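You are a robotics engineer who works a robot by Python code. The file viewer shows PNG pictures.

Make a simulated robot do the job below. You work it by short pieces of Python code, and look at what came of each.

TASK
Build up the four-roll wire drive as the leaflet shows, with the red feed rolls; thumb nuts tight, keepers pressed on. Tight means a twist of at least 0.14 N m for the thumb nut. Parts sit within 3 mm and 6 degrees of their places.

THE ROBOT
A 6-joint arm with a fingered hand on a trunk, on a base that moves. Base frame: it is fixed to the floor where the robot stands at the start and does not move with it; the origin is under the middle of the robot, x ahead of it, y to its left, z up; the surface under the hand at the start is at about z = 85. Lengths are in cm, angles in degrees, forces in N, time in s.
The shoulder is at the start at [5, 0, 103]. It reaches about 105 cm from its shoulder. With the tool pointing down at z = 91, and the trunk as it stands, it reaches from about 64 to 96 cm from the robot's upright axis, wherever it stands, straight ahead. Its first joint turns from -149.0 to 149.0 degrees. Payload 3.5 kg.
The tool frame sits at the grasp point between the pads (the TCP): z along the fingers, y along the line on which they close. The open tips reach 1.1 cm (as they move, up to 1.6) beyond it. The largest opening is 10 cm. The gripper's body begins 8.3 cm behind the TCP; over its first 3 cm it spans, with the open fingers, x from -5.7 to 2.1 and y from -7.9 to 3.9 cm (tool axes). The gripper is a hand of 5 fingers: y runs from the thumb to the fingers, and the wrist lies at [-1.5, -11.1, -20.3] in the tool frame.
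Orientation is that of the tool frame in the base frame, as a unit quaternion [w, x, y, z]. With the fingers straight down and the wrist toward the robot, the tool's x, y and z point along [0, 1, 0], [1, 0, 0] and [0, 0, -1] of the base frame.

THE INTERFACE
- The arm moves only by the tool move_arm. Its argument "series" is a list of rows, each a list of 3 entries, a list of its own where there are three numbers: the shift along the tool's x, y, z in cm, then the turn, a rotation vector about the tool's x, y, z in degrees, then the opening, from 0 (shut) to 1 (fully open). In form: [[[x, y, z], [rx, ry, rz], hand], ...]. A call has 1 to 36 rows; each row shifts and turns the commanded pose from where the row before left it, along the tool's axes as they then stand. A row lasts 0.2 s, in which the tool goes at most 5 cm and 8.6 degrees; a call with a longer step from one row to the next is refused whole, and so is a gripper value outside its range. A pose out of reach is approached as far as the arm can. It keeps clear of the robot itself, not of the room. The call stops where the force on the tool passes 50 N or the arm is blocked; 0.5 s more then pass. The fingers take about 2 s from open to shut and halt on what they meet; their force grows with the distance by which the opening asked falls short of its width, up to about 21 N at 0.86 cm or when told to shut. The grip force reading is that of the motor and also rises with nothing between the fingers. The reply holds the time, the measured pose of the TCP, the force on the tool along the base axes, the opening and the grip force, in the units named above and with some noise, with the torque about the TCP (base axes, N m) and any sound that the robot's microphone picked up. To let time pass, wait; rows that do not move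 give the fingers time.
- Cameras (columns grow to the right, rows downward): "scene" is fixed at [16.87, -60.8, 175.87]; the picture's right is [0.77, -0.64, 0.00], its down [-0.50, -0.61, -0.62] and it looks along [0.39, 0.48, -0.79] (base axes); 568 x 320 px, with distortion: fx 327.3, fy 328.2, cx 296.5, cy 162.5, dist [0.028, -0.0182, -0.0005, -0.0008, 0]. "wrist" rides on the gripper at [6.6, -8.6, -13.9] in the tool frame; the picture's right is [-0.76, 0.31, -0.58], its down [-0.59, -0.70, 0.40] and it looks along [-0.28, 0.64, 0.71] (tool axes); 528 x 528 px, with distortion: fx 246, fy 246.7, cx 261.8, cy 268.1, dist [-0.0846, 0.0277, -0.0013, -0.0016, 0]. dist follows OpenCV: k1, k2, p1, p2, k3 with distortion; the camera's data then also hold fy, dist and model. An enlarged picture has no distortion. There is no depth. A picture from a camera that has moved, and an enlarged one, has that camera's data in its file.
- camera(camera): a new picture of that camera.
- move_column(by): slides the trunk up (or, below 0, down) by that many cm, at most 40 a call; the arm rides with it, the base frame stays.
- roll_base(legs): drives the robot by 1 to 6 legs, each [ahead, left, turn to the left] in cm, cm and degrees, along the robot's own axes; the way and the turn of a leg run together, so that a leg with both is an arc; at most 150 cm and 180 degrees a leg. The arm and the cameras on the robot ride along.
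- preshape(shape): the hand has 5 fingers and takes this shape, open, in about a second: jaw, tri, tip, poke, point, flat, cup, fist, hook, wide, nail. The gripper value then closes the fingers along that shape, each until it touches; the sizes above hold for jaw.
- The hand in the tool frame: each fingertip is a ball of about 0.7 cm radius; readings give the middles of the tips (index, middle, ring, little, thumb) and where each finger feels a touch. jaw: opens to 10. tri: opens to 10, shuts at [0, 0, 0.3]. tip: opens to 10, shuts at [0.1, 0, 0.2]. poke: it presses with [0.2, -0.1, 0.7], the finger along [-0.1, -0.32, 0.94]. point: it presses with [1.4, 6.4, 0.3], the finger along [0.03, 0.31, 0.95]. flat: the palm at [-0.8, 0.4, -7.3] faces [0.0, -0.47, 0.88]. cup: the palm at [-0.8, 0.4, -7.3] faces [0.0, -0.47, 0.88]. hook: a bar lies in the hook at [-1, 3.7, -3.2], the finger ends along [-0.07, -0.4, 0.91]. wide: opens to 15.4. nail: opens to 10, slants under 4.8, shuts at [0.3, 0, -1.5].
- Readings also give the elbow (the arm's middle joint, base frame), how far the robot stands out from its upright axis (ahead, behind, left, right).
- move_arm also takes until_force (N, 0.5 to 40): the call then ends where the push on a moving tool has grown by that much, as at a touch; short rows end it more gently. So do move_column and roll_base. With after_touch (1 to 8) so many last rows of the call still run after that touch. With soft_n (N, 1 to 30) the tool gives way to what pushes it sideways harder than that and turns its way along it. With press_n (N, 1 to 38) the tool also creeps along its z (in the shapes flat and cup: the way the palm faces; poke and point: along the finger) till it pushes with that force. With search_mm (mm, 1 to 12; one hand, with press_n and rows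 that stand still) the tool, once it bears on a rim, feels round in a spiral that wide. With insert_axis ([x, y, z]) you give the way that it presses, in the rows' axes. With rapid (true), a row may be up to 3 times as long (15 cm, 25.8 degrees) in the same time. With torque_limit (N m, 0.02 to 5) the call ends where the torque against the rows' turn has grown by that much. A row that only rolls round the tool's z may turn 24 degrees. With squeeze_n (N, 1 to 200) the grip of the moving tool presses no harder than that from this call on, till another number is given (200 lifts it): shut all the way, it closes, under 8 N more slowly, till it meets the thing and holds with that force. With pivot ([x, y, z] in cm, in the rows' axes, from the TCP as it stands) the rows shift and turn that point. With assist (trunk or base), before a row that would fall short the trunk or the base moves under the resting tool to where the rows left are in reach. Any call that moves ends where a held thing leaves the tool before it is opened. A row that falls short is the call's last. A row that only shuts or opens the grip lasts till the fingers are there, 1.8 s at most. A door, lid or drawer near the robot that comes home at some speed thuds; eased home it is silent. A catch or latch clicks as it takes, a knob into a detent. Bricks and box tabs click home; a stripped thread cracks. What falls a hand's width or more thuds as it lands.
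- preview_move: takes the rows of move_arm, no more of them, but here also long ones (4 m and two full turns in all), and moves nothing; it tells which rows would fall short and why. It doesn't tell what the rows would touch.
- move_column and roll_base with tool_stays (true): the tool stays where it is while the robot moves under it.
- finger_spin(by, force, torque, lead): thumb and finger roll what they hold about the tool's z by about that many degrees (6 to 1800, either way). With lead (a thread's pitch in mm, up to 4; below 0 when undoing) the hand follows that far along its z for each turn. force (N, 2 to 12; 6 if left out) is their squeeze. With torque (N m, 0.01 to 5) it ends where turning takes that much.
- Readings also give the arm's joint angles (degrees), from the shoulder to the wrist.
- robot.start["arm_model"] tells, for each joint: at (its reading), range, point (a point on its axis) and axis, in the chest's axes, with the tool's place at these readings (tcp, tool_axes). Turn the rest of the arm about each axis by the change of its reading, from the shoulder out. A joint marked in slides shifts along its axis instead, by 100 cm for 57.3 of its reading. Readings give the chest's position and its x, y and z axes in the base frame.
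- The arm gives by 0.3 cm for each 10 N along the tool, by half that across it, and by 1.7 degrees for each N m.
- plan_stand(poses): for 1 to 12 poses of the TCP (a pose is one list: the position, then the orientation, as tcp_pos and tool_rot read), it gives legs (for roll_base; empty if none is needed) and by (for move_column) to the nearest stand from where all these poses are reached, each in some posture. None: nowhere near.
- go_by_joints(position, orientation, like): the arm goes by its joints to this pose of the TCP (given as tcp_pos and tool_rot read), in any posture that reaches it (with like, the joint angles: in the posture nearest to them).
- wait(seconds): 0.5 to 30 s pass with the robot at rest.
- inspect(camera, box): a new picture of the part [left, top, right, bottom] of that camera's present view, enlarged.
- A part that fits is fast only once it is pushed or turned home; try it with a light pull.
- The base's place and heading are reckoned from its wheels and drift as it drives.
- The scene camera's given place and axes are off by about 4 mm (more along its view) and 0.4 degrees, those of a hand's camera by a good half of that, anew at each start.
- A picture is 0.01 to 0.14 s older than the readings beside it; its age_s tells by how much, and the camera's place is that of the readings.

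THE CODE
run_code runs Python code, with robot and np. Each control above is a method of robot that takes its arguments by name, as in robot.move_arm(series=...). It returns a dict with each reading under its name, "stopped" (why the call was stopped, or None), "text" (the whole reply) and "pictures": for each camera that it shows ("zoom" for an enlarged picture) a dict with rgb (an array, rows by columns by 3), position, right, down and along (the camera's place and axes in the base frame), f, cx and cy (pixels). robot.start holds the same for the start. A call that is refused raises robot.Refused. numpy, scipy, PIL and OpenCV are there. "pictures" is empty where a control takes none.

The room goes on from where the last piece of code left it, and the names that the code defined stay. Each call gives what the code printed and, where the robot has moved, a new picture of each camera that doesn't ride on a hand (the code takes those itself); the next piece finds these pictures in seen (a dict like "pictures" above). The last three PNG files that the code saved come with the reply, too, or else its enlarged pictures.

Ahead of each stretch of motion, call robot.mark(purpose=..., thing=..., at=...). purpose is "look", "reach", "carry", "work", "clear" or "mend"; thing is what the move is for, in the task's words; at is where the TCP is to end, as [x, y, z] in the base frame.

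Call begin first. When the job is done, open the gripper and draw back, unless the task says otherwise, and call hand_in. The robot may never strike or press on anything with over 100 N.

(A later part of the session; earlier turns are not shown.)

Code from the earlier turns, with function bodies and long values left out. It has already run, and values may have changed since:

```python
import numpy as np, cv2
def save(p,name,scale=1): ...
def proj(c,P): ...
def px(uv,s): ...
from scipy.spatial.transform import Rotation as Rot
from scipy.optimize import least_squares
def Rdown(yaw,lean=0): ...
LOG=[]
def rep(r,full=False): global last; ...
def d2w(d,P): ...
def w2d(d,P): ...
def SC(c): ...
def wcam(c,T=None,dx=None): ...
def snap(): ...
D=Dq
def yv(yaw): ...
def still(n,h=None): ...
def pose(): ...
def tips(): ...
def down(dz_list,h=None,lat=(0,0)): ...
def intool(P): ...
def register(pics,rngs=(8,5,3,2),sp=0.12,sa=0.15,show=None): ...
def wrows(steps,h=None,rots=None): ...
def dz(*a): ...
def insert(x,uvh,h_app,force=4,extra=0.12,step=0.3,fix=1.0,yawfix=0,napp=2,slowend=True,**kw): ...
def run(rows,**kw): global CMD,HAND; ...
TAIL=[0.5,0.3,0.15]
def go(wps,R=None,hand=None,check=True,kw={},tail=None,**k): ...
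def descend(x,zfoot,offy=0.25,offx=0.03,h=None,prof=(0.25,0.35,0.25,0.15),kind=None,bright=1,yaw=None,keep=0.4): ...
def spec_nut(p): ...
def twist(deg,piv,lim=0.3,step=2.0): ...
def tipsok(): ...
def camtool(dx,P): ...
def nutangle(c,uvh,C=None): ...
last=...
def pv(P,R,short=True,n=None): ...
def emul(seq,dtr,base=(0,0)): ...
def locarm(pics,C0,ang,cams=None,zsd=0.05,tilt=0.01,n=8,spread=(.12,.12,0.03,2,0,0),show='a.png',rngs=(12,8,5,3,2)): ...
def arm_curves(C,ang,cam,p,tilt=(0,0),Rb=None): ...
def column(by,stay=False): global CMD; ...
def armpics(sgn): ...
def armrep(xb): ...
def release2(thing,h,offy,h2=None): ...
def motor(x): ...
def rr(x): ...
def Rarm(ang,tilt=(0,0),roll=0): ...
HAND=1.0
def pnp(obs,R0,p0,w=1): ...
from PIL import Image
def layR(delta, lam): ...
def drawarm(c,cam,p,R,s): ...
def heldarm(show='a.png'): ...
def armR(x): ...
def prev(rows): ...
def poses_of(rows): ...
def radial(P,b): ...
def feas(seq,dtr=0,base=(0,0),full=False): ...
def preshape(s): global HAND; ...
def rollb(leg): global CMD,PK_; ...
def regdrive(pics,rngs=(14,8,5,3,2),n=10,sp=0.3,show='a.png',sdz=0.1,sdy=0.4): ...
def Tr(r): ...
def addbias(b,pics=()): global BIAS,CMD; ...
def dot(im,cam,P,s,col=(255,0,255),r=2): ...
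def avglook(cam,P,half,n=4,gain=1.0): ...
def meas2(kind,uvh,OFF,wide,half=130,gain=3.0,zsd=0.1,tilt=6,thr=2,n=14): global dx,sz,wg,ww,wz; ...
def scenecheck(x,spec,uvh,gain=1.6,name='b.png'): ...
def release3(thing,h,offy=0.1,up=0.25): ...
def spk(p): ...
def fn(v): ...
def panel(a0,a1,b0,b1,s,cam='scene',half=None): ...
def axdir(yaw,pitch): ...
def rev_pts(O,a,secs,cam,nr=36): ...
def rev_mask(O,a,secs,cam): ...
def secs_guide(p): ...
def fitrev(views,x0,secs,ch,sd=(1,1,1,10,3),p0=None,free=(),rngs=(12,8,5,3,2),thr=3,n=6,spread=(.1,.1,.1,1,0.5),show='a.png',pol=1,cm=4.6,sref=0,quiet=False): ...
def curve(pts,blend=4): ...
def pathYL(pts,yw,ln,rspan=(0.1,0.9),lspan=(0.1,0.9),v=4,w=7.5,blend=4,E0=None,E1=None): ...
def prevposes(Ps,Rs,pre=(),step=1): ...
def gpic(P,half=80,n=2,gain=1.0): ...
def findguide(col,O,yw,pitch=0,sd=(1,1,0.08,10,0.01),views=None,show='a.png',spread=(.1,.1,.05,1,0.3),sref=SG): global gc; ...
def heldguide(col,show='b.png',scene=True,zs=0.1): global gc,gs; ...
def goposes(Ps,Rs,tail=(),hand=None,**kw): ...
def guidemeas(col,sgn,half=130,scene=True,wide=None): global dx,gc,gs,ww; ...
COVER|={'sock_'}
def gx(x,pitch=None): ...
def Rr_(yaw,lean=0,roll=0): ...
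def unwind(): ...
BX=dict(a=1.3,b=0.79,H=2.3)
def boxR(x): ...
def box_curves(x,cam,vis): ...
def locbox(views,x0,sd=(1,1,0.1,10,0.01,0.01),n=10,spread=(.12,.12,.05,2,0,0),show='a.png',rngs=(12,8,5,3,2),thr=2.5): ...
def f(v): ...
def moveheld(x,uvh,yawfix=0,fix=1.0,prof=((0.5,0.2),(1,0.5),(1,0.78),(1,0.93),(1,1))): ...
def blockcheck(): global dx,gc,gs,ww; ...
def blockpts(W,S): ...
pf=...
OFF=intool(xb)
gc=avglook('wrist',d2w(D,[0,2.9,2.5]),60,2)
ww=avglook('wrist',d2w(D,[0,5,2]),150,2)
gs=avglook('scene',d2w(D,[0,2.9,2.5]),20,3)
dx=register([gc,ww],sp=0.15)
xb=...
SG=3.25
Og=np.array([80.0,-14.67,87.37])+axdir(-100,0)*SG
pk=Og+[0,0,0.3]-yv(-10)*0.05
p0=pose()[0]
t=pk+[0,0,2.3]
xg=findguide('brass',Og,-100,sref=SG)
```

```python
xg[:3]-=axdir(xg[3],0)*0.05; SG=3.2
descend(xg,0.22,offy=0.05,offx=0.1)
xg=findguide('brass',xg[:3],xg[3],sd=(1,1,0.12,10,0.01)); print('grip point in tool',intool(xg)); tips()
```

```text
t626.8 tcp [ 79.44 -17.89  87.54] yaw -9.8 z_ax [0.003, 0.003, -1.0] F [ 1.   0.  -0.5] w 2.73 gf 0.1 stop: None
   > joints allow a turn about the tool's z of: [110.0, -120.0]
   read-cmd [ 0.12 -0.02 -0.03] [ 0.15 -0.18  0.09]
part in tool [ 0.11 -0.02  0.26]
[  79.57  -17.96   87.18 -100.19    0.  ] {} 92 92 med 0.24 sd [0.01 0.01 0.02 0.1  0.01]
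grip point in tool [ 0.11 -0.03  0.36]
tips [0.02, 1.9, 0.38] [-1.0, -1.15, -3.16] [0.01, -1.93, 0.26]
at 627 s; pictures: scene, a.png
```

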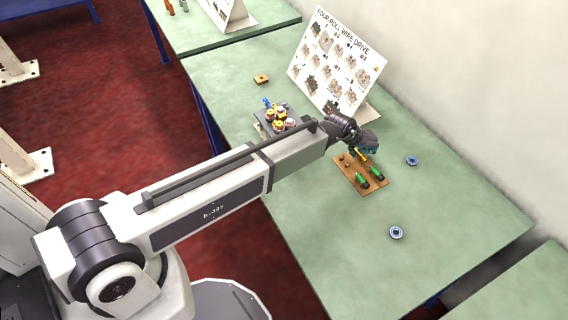

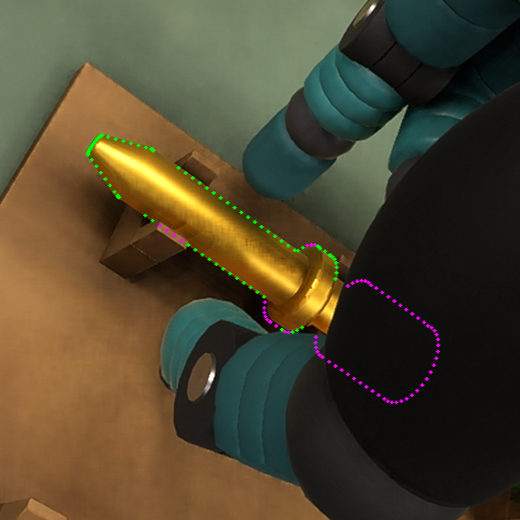

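```python
run(still(1,0.0),squeeze_n=8); tips()
xg=findguide('brass',xg[:3],xg[3],sd=(1,1,0.12,10,1)); OFF=intool(xg); print('grip point in tool',OFF)
pl=d2w(D,[8.0,1.9,2.55]); robot.mark(purpose='carry',thing='brass guide',at=pl.tolist())
run(wrows(dz(-0.3,-0.5,-0.5,-0.2))); tips()
AIN=Tr(last)[:3,:3].T@axdir(xg[3],xg[4])
x1=heldguide('brass'); save(avglook('scene',x1[:3],24,2,1),'c.png',1.8)
p0,R0=pose()
for ln in (0,5,10):
    R=Rdown(-10,ln); print(ln,prevposes([p0+[0,0,8],pl+[4,-5,3.5],pl+[0,0,3],pl+[-0.7,0,1.5],pl+[-0.7,0,0]],[R]*5))
```

```text
t628.9 tcp [ 79.35 -17.94  87.28] yaw -9.8 z_ax [0.002, 0.004, -1.0] F [-0.3  0.8 -0.4] w 2.12 gf 0.0 stop: None
   > mean force: [-0.13, -0.03, -0.04]
   > joints allow a turn about the tool's z of: [110.0, -120.0]
   read-cmd [-0.01 -0.08 -0.28] [ 0.21 -0.06  0.06]
tips [0.09, 1.05, 0.24] [-1.0, -1.15, -3.16] [-0.02, -1.37, 0.26]
[  79.43  -18.     87.04 -100.65    0.09] {} 84 84 med 0.33 sd [0.02 0.02 0.04 0.3  0.52]
grip point in tool [ 0.12 -0.09  0.24]
t630.7 tcp [ 79.35 -17.89  88.83] yaw -9.8 z_ax [0.002, 0.004, -1.0] F [ 0.1  0.5 -0.2] w 2.34 gf 0.0 stop: None
   > joints allow a turn about the tool's z of: [110.0, -120.0]
   read-cmd [-0.01 -0.03 -0.23] [ 0.21 -0.06  0.06]
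tips [0.08, 1.41, 0.29] [-1.0, -1.15, -3.16] [0.05, -1.54, 0.3]
[ 79.15 -17.21  89.02 -88.58 -17.  ] {} 44 43 med 0.20 sd [0.03 0.02 0.05 0.28 0.47]
in tool [ 0.8  -0.49 -0.19] axis in tool [-0.94  0.19  0.29]
0 ok
5 ok
10 ok
at 635 s; pictures: scene, a.png, b.png, c.png
```

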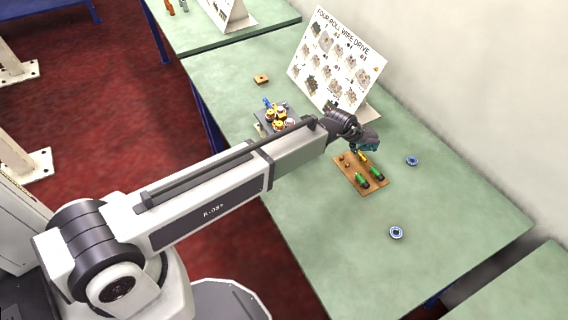

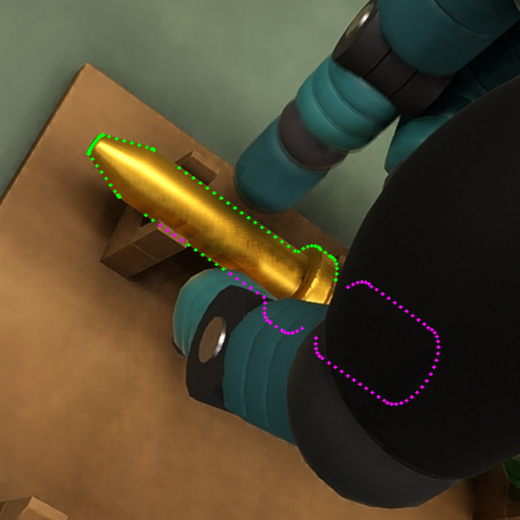

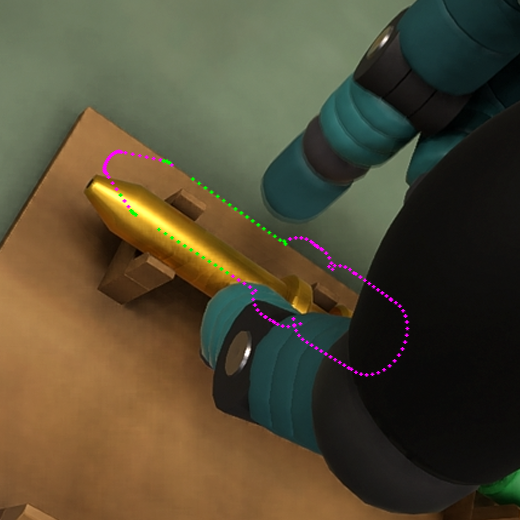

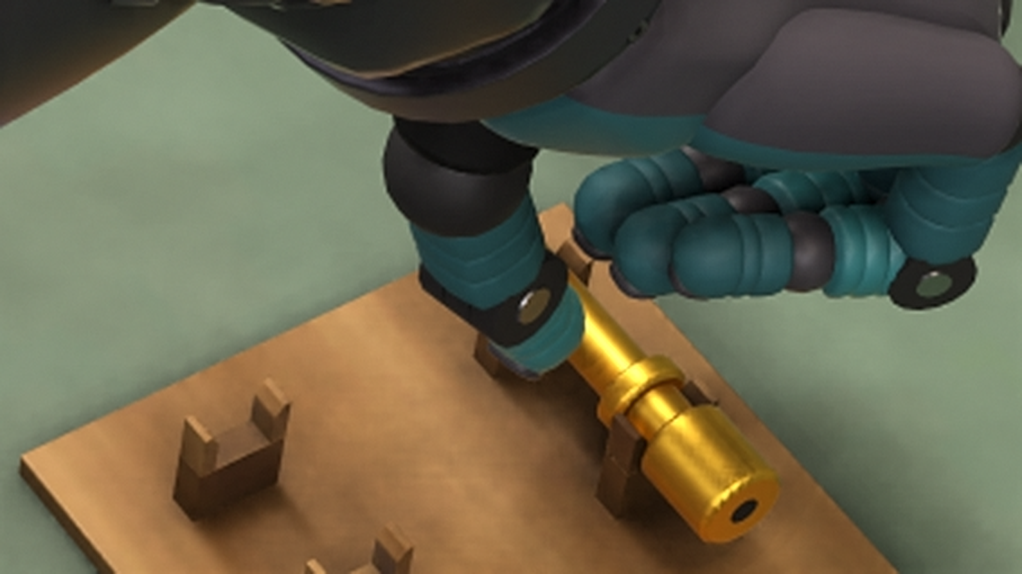

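```python
r=rep(robot.wait(seconds=0.5),True); print(HAND)
for l in LOG[-4:]: print(l['t'],l['gripper_width'],l['gripper_force'],l['fingertips'],l.get('touch'))
w=snap(); save(w,'a.png',1.6); save(avglook('scene',(Tr(last)@[0,0,-3,1])[:3],40,2),'b.png',1.8)
```

```text
t: 637.2
tcp_pos: [79.35, -17.9, 88.82]
tool_rot: [-0.001, 0.765, 0.644, 0.002]
force: [-0.4, 0.3, -0.7]
mean force: [0.14, 0.18, -0.17]
ft_torque: [0.02, 0.01, 0.03]
gripper_width: 2.23
gripper_force: 0.1
shape: tip
fingertips: [[0.11, 1.08, 0.19], [-1.0, -1.15, -3.16], [-2.41, -1.71, -4.07], [-3.38, -1.52, -4.94], [-0.05, -1.63, 0.18]]
joint angles: [-2.1, 79.2, 0.0, 9.5, -10.2, -43.1, 17.2]
elbow: [58.22, -17.78, 111.18]
trunk travel left (down, up): [-70.7, 0.3]
robot x, y, heading: [-0.3, -19.85, 0.3]
stands out: [83.7, 35.0, 31.0, 31.0]
chest position: [-0.31, -19.78, 121.25]
chest axes: [[1.0, -0.0006, 0.0004], [0.0006, 1.0, -0.0007], [-0.0004, 0.0007, 1.0]]
0.0
626.8 2.73 0.1 [[0.02, 1.9, 0.38], [-1.0, -1.15, -3.16], [-2.41, -1.71, -4.07], [-3.38, -1.52, -4.94], [0.01, -1.93, 0.26]] None
628.9 2.12 0.0 [[0.09, 1.05, 0.24], [-1.0, -1.15, -3.16], [-2.41, -1.71, -4.07], [-3.38, -1.52, -4.94], [-0.02, -1.37, 0.26]] None
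630.7 2.34 0.0 [[0.08, 1.41, 0.29], [-1.0, -1.15, -3.16], [-2.41, -1.71, -4.07], [-3.38, -1.52, -4.94], [0.05, -1.54, 0.3]] None
637.2 2.23 0.1 [[0.11, 1.08, 0.19], [-1.0, -1.15, -3.16], [-2.41, -1.71, -4.07], [-3.38, -1.52, -4.94], [-0.05, -1.63, 0.18]] None
at 639 s; pictures: scene, a.png, b.png
```

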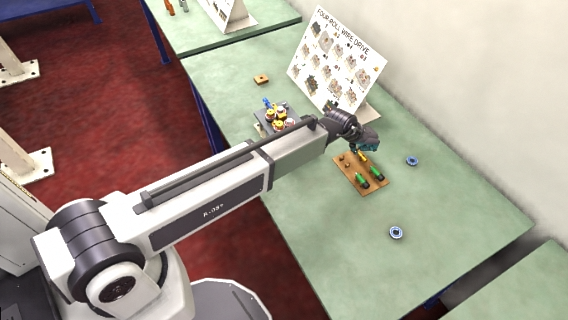

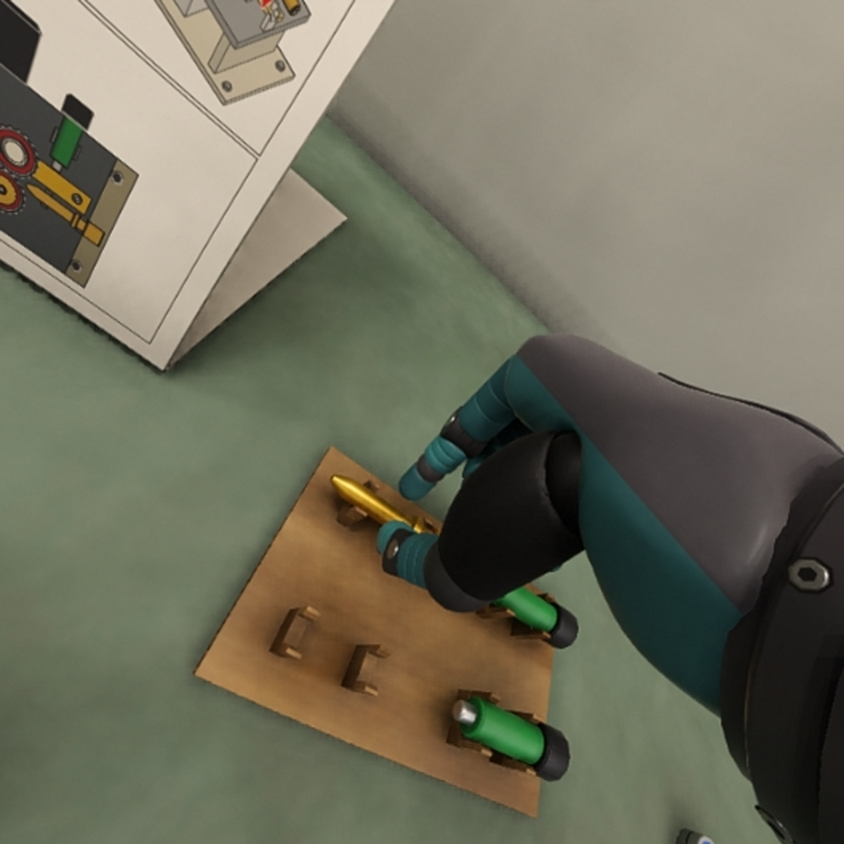

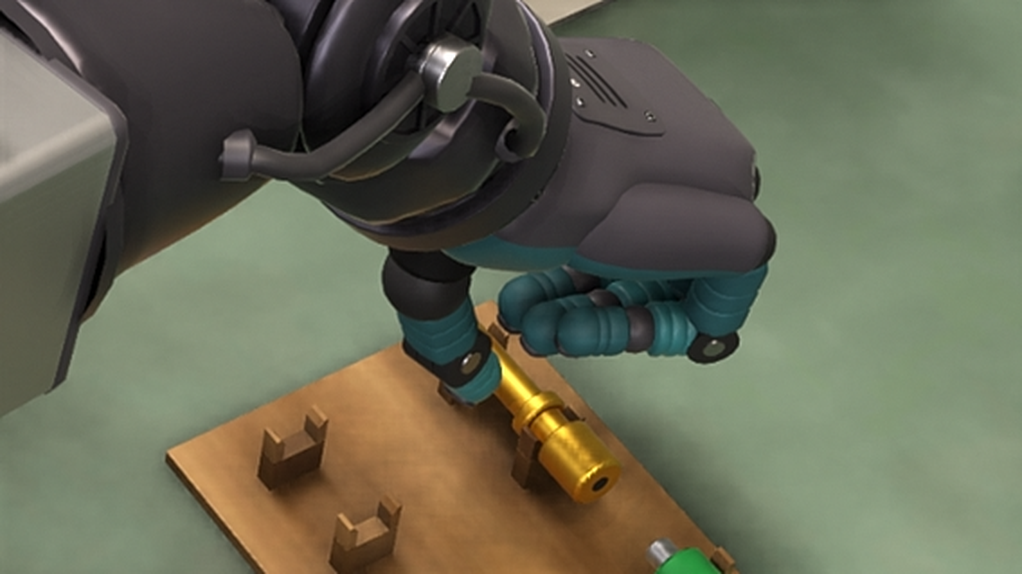

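```python
robot.mark(purpose='mend',thing='brass guide',at=(pose()[0]-[0,0,1.5]).tolist())
run([[[0,0,0.05],[0,0,0],0.28]]+down([0.2,0.4,0.45,0.25,0.12],0.28),squeeze_n=7); tips()
xg=findguide('brass',np.array([79.5,-17.98,87.2]),-100.2,sd=(1,1,0.15,10,0.01)); print('grip point in tool',intool(xg))
```

```text
t640.9 tcp [ 79.31 -17.92  87.44] yaw -9.8 z_ax [0.003, 0.003, -1.0] F [ 1.3 -0.6  0.2] w 2.55 gf 0.0 stop: None
   > joints allow a turn about the tool's z of: [110.0, -120.0]
   read-cmd [-0.05 -0.06 -0.09] [ 0.08 -0.13  0.06]
tips [0.04, 2.07, 0.41] [-1.0, -1.15, -3.16] [0.0, -2.19, 0.34]
[  79.57  -18.04   87.12 -100.12   -0.  ] {} 92 91 med 0.27 sd [0.01 0.01 0.02 0.1  0.01]
grip point in tool [0.08 0.1  0.32]
at 641 s; pictures: scene, a.png
```

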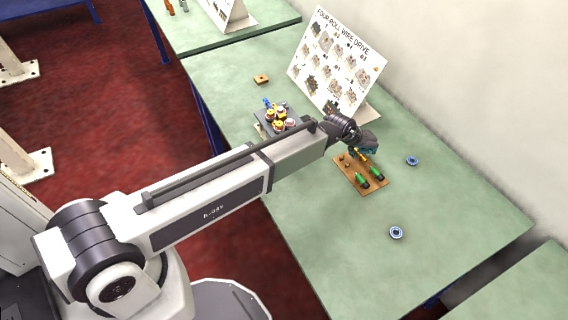

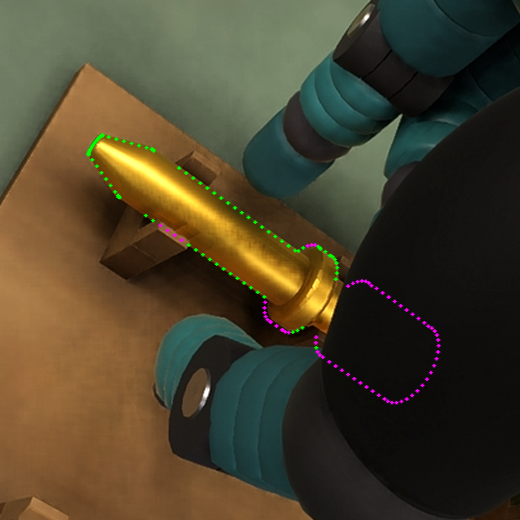

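```python
run(still(1,0.0),squeeze_n=7); tips()
def gripped(): 
    t=last.get('touch'); return last['gripper_force']>4 and t is not None and t[0] is not None and t[4] is not None
print(gripped())
if gripped():
    xg=findguide('brass',xg[:3],xg[3],sd=(1,1,0.12,10,1)); OFF=intool(xg); print('grip point in tool',OFF)
    robot.mark(purpose='carry',thing='brass guide',at=pl.tolist())
    run(wrows(dz(-0.3,-0.5,-0.5,-0.2))); tips()
    AIN=Tr(last)[:3,:3].T@axdir(xg[3],xg[4])
    x1=heldguide('brass'); save(avglook('scene',x1[:3],24,2,1),'c.png',1.8)
```

```text
t643.2 tcp [ 79.3  -17.92  87.45] yaw -9.8 z_ax [0.003, 0.003, -1.0] F [-1.6  0.8 -0.3] w 1.21 gf 6.6 stop: None
   > mean force: [-0.23, -0.13, 0.06]
   > touch: [-, -, -, -, [0.05, -0.47, 0.22]]
   > joints allow a turn about the tool's z of: [110.0, -120.0]
   read-cmd [-0.05 -0.05 -0.06] [ 0.06 -0.12  0.06]
tips [0.14, 1.44, 0.29] [-0.93, -1.13, -3.24] [-0.05, -1.03, 0.23]
False
at 643 s; pictures: scene
```

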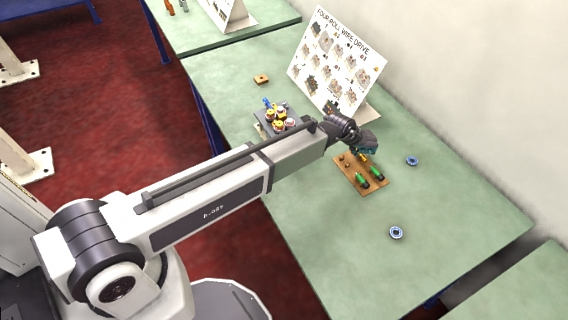

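```python
rep(robot.wait(seconds=0.6)); tips(); print(gripped())
xg=findguide('brass',xg[:3],xg[3],sd=(1,1,0.12,10,1)); print('grip point in tool',intool(xg))
```

```text
t643.9 tcp [ 79.34 -17.88  87.44] yaw -9.8 z_ax [0.003, 0.003, -1.0] F [-3.5  0.9  0.4] w 0.62 gf 7.1 stop: None
   > mean force: [-2.41, 0.6, -0.01]
   > touch: [[0.18, 0.54, 0.24], -, -, -, [-0.04, -0.38, 0.19]]
tips [0.18, 1.04, 0.22] [-0.9, -1.53, -4.05] [0.02, -0.83, 0.32]
True
[  79.65  -18.03   87.11 -100.88    0.05] {} 74 74 med 0.37 sd [0.02 0.02 0.04 0.32 0.54]
grip point in tool [0.06 0.16 0.33]
at 644 s; pictures: scene, a.png
```

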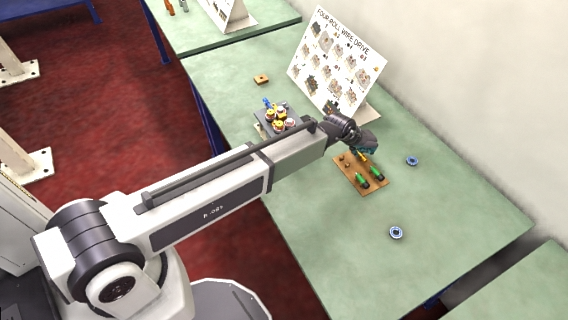

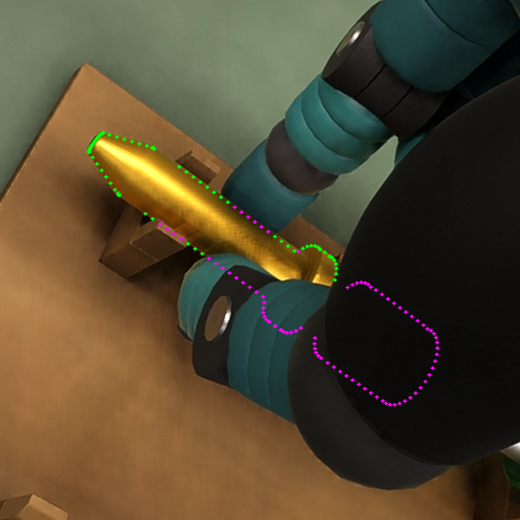

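```python
OFF=intool(xg); AIN=Tr(last)[:3,:3].T@axdir(-100.1,0)
robot.mark(purpose='carry',thing='brass guide',at=pl.tolist())
d=-yv(-10)*0.06
run(wrows([d+[0,0,0.3]]+dz(-0.5,-0.5,-0.2))); tips()
x1=heldguide('brass'); save(avglook('scene',x1[:3],24,2,1),'c.png',1.8)
```

```text
t645.4 tcp [ 79.33 -17.74  88.96] yaw -9.8 z_ax [0.002, 0.004, -1.0] F [-0.7 -0.3 -0.1] w 0.62 gf 0.2 stop: stopped in row 4: the held thing left the tool; the commanded pose is now the measured one
   > joints allow a turn about the tool's z of: [110.0, -120.0]
   > stopped in row 4: the held thing left the tool; the commanded pose is now the measured one
tips [0.15, 1.24, 0.32] [-0.92, -1.15, -3.56] [0.12, -0.47, 0.25]
[ 79.27 -17.66  88.76 -92.45 -12.18] {} 27 26 med 0.24 sd [0.05 0.07 0.08 1.41 2.33]
in tool [ 0.23 -0.24  0.2 ] axis in tool [-0.97  0.12  0.21]
at 647 s; pictures: scene, b.png, c.png
```

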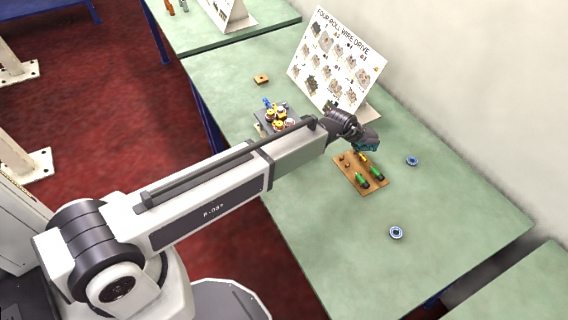

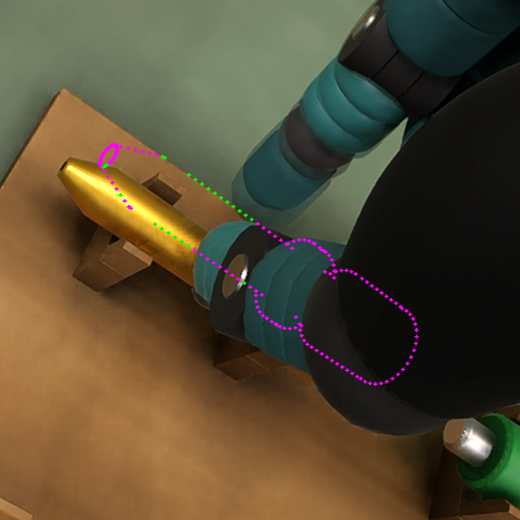

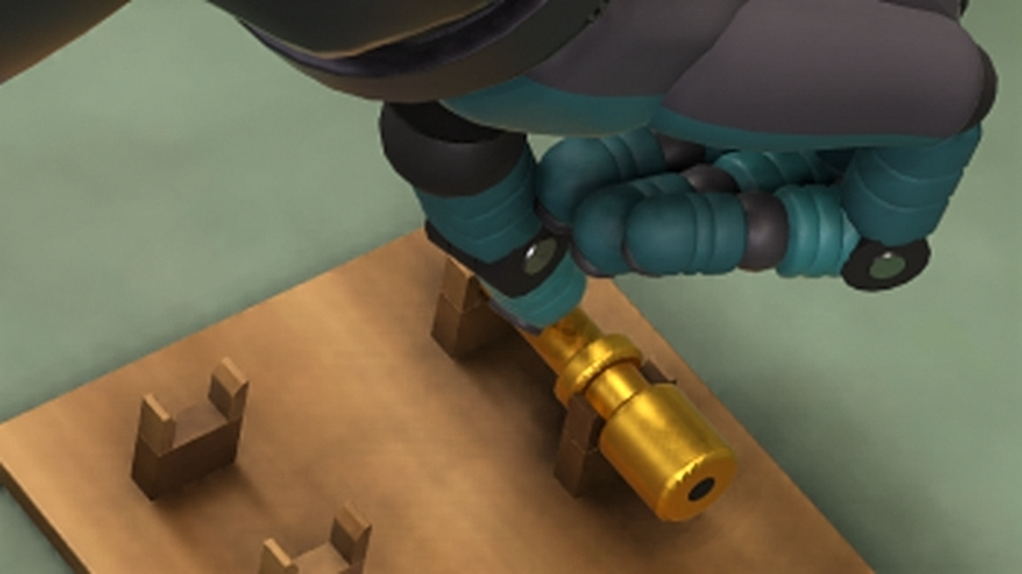

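```python
robot.mark(purpose='mend',thing='brass guide',at=(pose()[0]-[0,0,1.6]).tolist())
run(still(1,0.26),squeeze_n=12); tips()
xg=findguide('brass',np.array([79.55,-18.0,87.15]),-100.2,sd=(1,1,0.15,10,2),spread=(.15,.15,.05,1,0.5)); print('point s=3.2 in tool',intool(xg))
gs=avglook('scene',xg[:3],24,3); xs=findguide('brass',np.array([79.5,-17.9,87.37]),-100.2,views=[(gs,SC(gs))],sd=(1,1,0.02,10,2),show='b.png')
```

```text
t648.1 tcp [ 79.32 -17.74  88.96] yaw -9.8 z_ax [0.002, 0.004, -1.0] F [ 0.5 -0.2  0.1] w 2.36 gf 0.1 stop: None
   > mean force: [-0.17, -0.03, 0.07]
   > joints allow a turn about the tool's z of: [110.0, -120.0]
   read-cmd [-0.01  0.    0.  ] [0. 0. 0.]
tips [-0.01, 2.0, 0.41] [-0.85, -1.05, -3.34] [0.02, -2.04, 0.31]
[  79.54  -17.82   87.07 -101.7     2.83] {} 93 93 med 0.25 sd [0.02 0.01 0.04 0.29 0.56]
point s=3.2 in tool [0.11 0.06 1.9 ]
[ 79.48 -17.82  87.36 -98.23  -2.76] {} 100 100 med 0.37 sd [0.01 0.01 0.02 0.27 0.35]
at 648 s; pictures: scene, a.png, b.png
```

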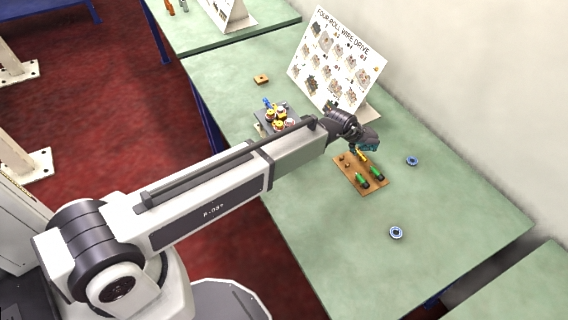

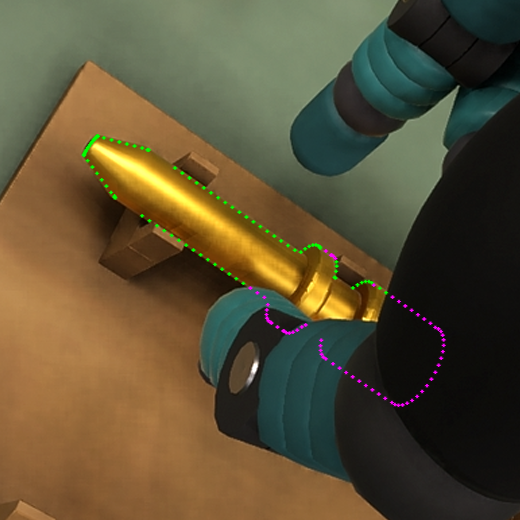

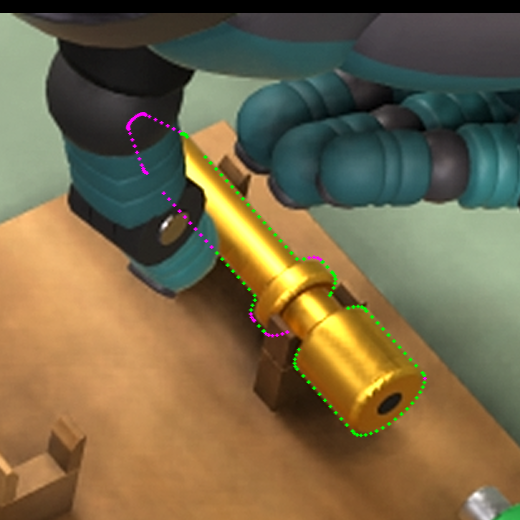

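```python
run([[[-0.08,-0.04,0.3],[0,0,0],0.26],[[-0.08,-0.04,0.5],[0,0,0],0.26]]+down([0.42,0.23]))
xg=findguide('brass',np.array([79.55,-17.9,87.15]),-100.2,sd=(1,1,0.12,10,0.01)); kp=intool(xg); print('point s=3.2 in tool',kp)
if abs(kp[2]-0.38)<0.12 and abs(kp[0]-0.33)<0.16:
    run(still(1,0.0),squeeze_n=12); tips()
    rep(robot.wait(seconds=0.6)); tips(); print(gripped())
    xg=findguide('brass',xg[:3],xg[3],sd=(1,1,0.12,10,0.01),show='b.png'); print('point s=3.2 in tool',intool(xg))
```

```text
t649.3 tcp [ 79.22 -18.06  87.51] yaw -9.8 z_ax [0.003, 0.003, -1.0] F [-0.4  0.6 -0.2] w 2.36 gf 0.0 stop: None
   > joints allow a turn about the tool's z of: [110.0, -120.0]
   read-cmd [-0.01 -0.18  0.  ] [-0.09 -0.07 -0.  ]
[  79.59  -17.94   87.06 -100.17   -0.  ] {} 90 89 med 0.30 sd [0.01 0.01 0.02 0.12 0.01]
point s=3.2 in tool [0.34 0.17 0.46]
t651.4 tcp [ 79.21 -18.07  87.51] yaw -9.8 z_ax [0.002, 0.004, -1.0] F [-0.1 -0.6  0.6] w 0.94 gf 11.5 stop: None
   > mean force: [-0.23, -0.04, -0.12]
   > touch: [[0.19, 0.49, 0.16], -, -, -, [0.07, -0.41, 0.27]]
   > joints allow a turn about the tool's z of: [110.0, -120.0]
   read-cmd [-0.01 -0.13  0.  ] [ 0.03  0.02 -0.  ]
tips [0.05, 0.99, 0.25] [-0.88, -1.42, -3.89] [-0.02, -0.9, 0.19]
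t652.0 tcp [ 79.21 -18.08  87.51] yaw -9.8 z_ax [0.002, 0.004, -1.0] F [-0.7 -1.   0.6] w 0.94 gf 12.2 stop: None
   > mean force: [-0.19, -0.34, -0.08]
   > touch: [[0.11, 0.48, 0.24], -, -, -, [0.01, -0.43, 0.23]]
tips [0.23, 0.95, 0.22] [-0.99, -1.64, -4.45] [-0.02, -0.96, 0.15]
True
[  79.55  -17.93   87.1  -100.52   -0.  ] {} 76 76 med 0.32 sd [0.01 0.01 0.02 0.11 0.01]
point s=3.2 in tool [0.37 0.14 0.41]
at 652 s; pictures: scene, a.png, b.png
```

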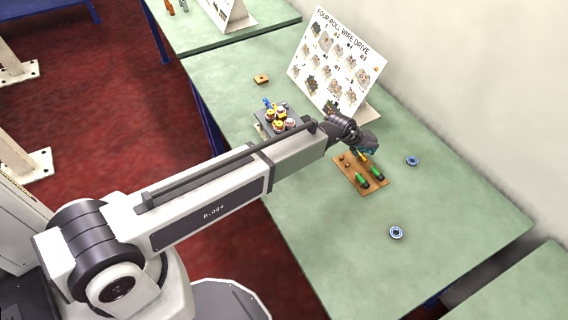

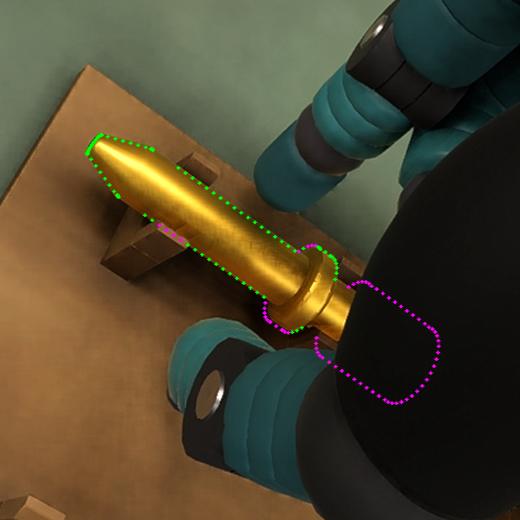

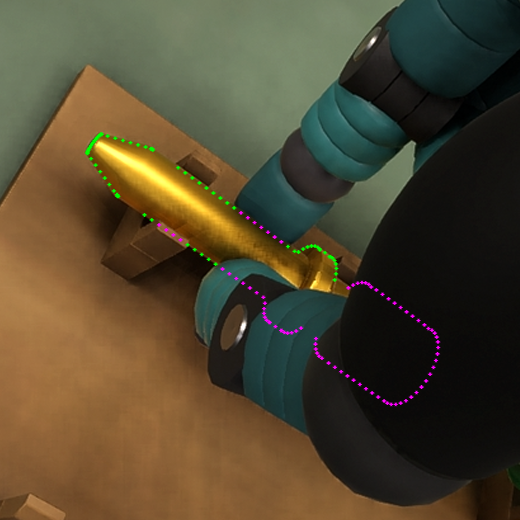

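```python
OFF=intool(xg); AIN=Tr(last)[:3,:3].T@axdir(-100.1,0)
s0=avglook('scene',xg[:3],24,2,1)
robot.mark(purpose='carry',thing='brass guide',at=pl.tolist())
run(wrows(dz(-0.15,-0.2,-0.2))+still(2)); tips()
x1=heldguide('brass'); s1=avglook('scene',xg[:3],24,2,1)
Image.fromarray(np.vstack([s0['rgb'],s1['rgb']])).resize((852,957),Image.LANCZOS).save('a.png')
```

```text
t653.1 tcp [ 79.23 -18.03  87.9 ] yaw -9.8 z_ax [0.002, 0.004, -1.0] F [-0.9 -0.9 -1.5] w 0.92 gf 11.8 stop: None
   > mean force: [-0.75, -0.78, -1.19]
   > touch: [[0.19, 0.42, 0.18], -, -, -, [-0.02, -0.44, 0.24]]
   > joints allow a turn about the tool's z of: [110.0, -120.0]
   read-cmd [ 0.01 -0.09 -0.16] [ 0.03  0.02 -0.  ]
tips [0.23, 0.95, 0.22] [-0.76, -1.5, -4.94] [-0.02, -0.96, 0.15]
[ 79.54 -17.88  87.53 -99.91  -5.69] {} 80 80 med 0.41 sd [0.03 0.02 0.04 0.33 0.55]
in tool [0.36 0.11 0.37] axis in tool [-0.99 -0.    0.1 ]
at 653 s; pictures: scene, b.png, a.png
```

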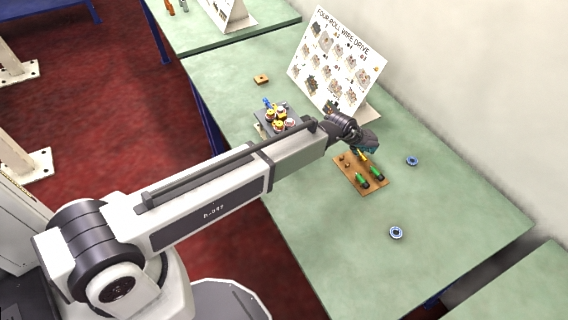

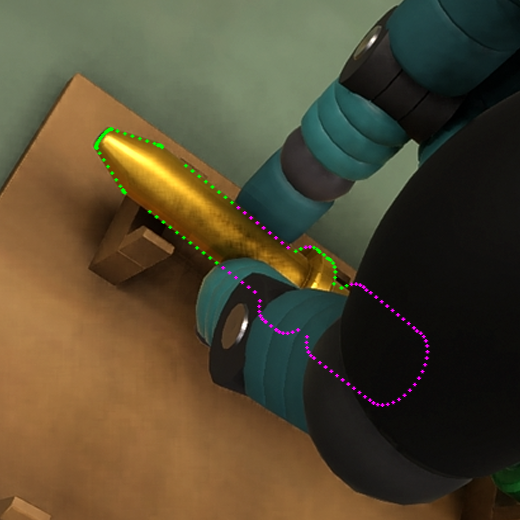

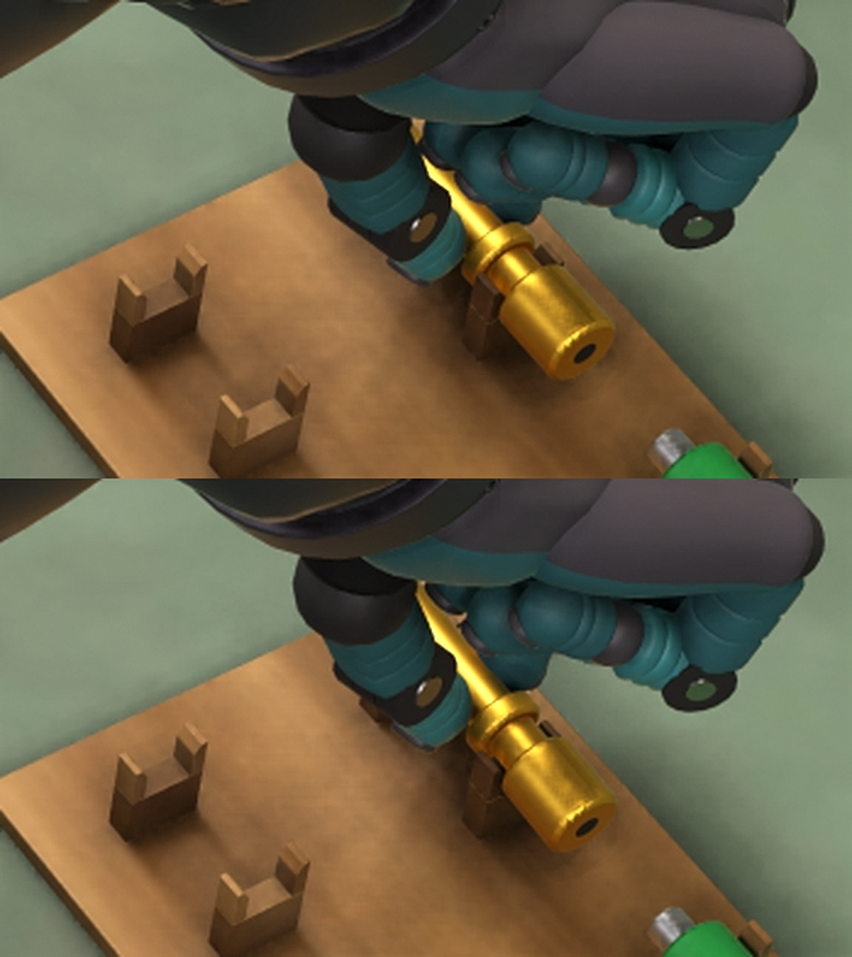

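```python
run(wrows([[-0.04,-0.06,0.1],[-0.01,-0.02,0.25],[0,0,0.3],[0,0,0.25],[0,0,0.1]])+still(2)); tips()
AIN=Tr(last)[:3,:3].T@axdir(x1[3],x1[4])
x2=heldguide('brass'); s2=avglook('scene',xg[:3],24,2,1)
Image.fromarray(np.vstack([s1['rgb'],s2['rgb']])).resize((852,957),Image.LANCZOS).save('a.png')
```

```text
t654.6 tcp [ 79.22 -18.07  89.06] yaw -9.8 z_ax [0.002, 0.004, -1.0] F [ 0.   0.  -0.2] w 0.92 gf 11.7 stop: None
   > mean force: [-0.11, -0.07, -0.81]
   > touch: [[0.07, 0.52, 0.22], -, -, -, [0.02, -0.45, 0.16]]
   > joints allow a turn about the tool's z of: [110.0, -120.0]
   read-cmd [ 0.05 -0.05  0.  ] [ 0.03  0.02 -0.  ]
tips [0.23, 0.95, 0.22] [-0.76, -1.5, -4.94] [-0.02, -0.96, 0.15]
[ 79.52 -17.9   88.73 -97.53  -5.91] {} 75 75 med 0.26 sd [0.03 0.02 0.04 0.25 0.44]
in tool [0.38 0.09 0.33] axis in tool [-0.99  0.04  0.1 ]
at 655 s; pictures: scene, b.png, a.png
```

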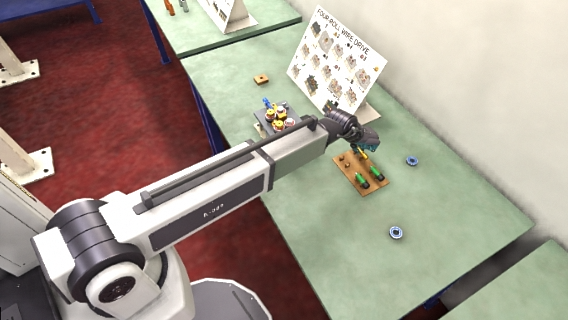

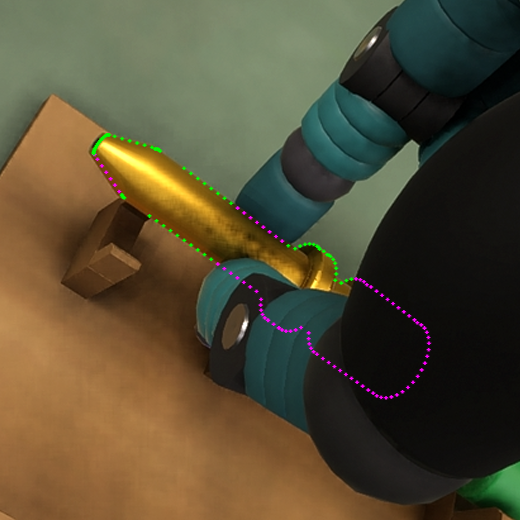

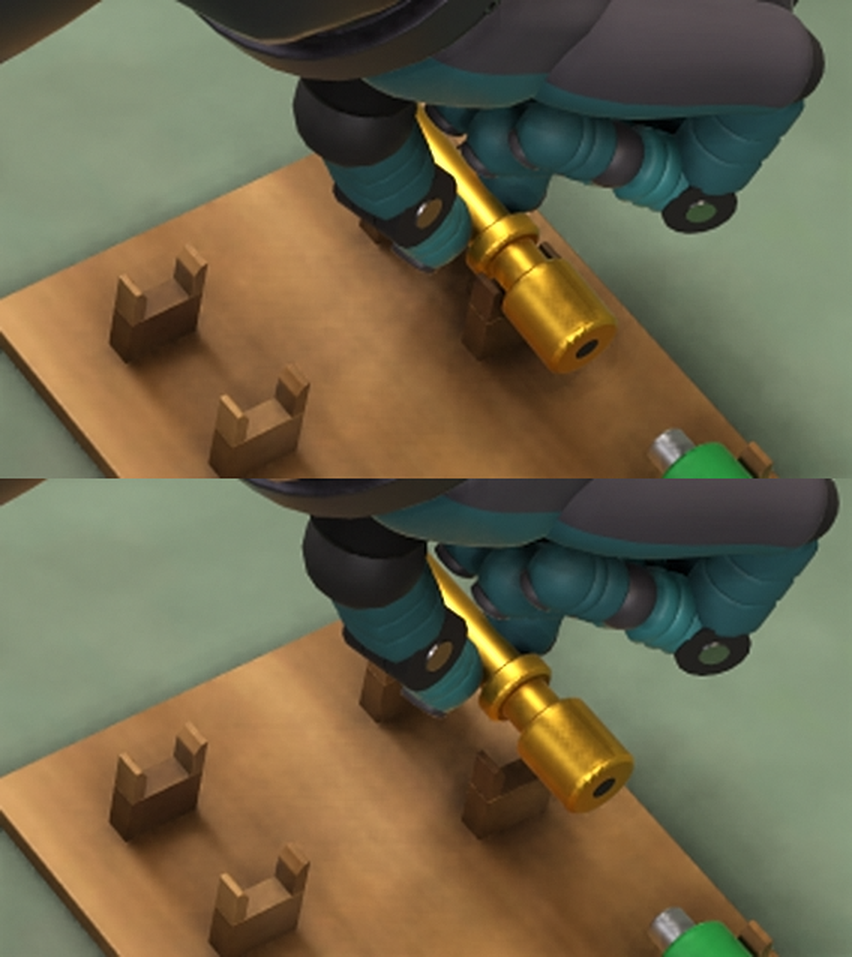

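```python
rep(robot.wait(seconds=1.2)); x3=heldguide('brass',show=None)
ok=np.linalg.norm(intool(x3)-intool(x2))<0.1 and abs(x3[4]-x2[4])<1.5; print(ok)
if ok:
    OFF=intool(x3); AIN=Tr(last)[:3,:3].T@axdir(x3[3],x3[4])
    n=np.cross(yv(x3[3]),[0,0,1]); R0=pose()[1]
    Rt=Rot.from_euler('z',0.6*(-100-x3[3]),degrees=True).as_matrix()@Rot.from_rotvec(-np.radians(x3[4])*n).as_matrix()@R0
    t=d2w(D,[8.0,1.9,3.95])-Rt@OFF; p0=pose()[0]
    go([p0+[0,0,5],[72,-12,99.5],t+[2,-1.5,2.3],t+[0,0,1.4],t],Rt,blend=4,tail=[0.3,0.15],v=2.8); tips()
    xg=guidemeas('brass',1,half=170,wide=[4,5,2])
```

```text
t655.8 tcp [ 79.22 -18.07  89.05] yaw -9.8 z_ax [0.002, 0.004, -1.0] F [ 0.5 -0.2 -0.9] w 0.92 gf 12.3 stop: None
   > mean force: [0.09, 0.03, -0.84]
   > touch: [[0.03, 0.39, 0.17], -, -, -, [0.02, -0.33, 0.18]]
[ 79.51 -17.89  88.73 -97.24  -6.47] {} 76 75 med 0.24 sd [0.03 0.02 0.05 0.29 0.49]
in tool [0.39 0.08 0.32] axis in tool [-0.99  0.04  0.11]
True
t659.1 tcp [61.55 -3.1  98.27] yaw -11.3 z_ax [-0.015, -0.108, -0.994] F [-0.3  0.  -1. ] w 0.92 gf 11.8 stop: None
   > touch: [[0.11, 0.5, 0.25], -, -, -, [0.1, -0.42, 0.2]]
   > joints allow a turn about the tool's z of: [90.0, -150.0]
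   read-cmd [ 0.12 -0.11 -0.05] [-0.   -0.    0.16]
tips [0.23, 0.95, 0.22] [-0.76, -1.5, -4.94] [-0.02, -0.96, 0.15]
reg [ 0.06  0.11 -0.13  0.04 -0.04  0.08] 147 147 med 0.16
[ 61.81  -3.04  97.9  -98.93  -2.28] {} 111 110 med 0.35 sd [0.   0.01 0.01 0.14 0.22]
inner fork pt [6.77 1.99 3.95] groove [10.16  2.06  3.81] dir [-98.93  -2.28]
at 659 s; pictures: scene, b.png, a.png
```

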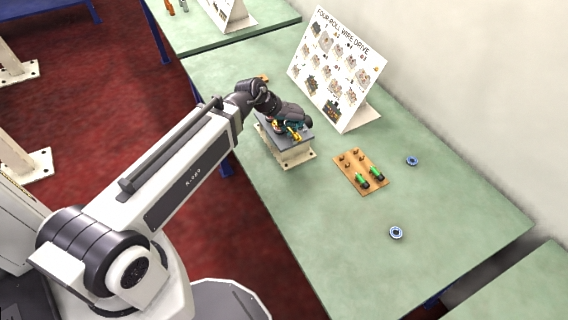

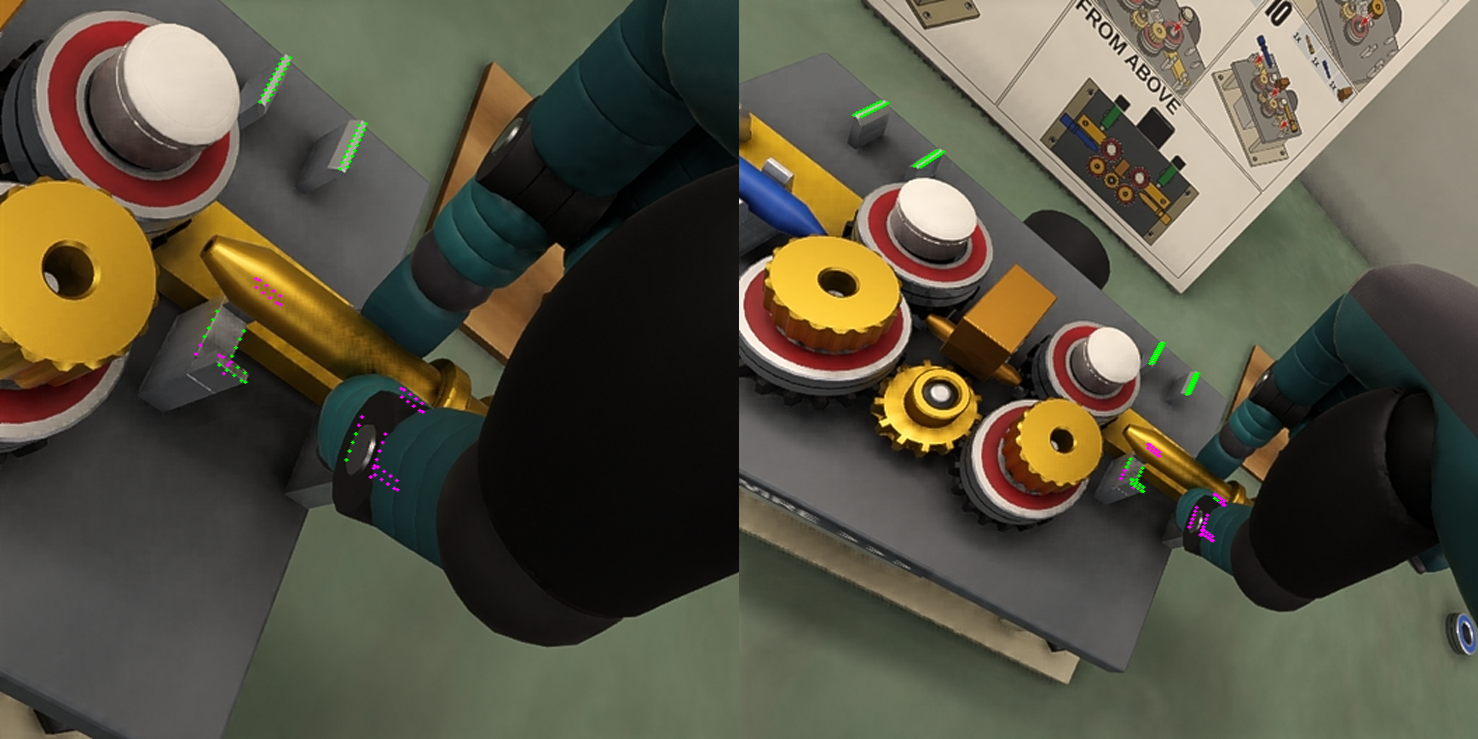

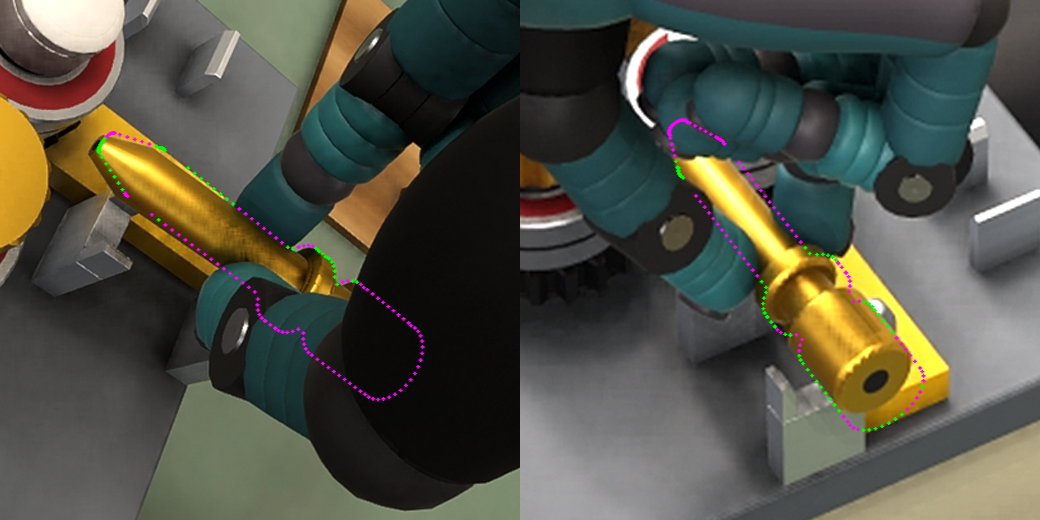

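```python
gc=avglook('wrist',xg[:3]+[0,1,0],50,3,1.5); gs=avglook('scene',xg[:3]+[0,-1,-0.5],18,4,1.0)
save(gc,'a.png',2); save(gs,'b.png',2)
```

```text
at 659 s; pictures: a.png, b.png
```

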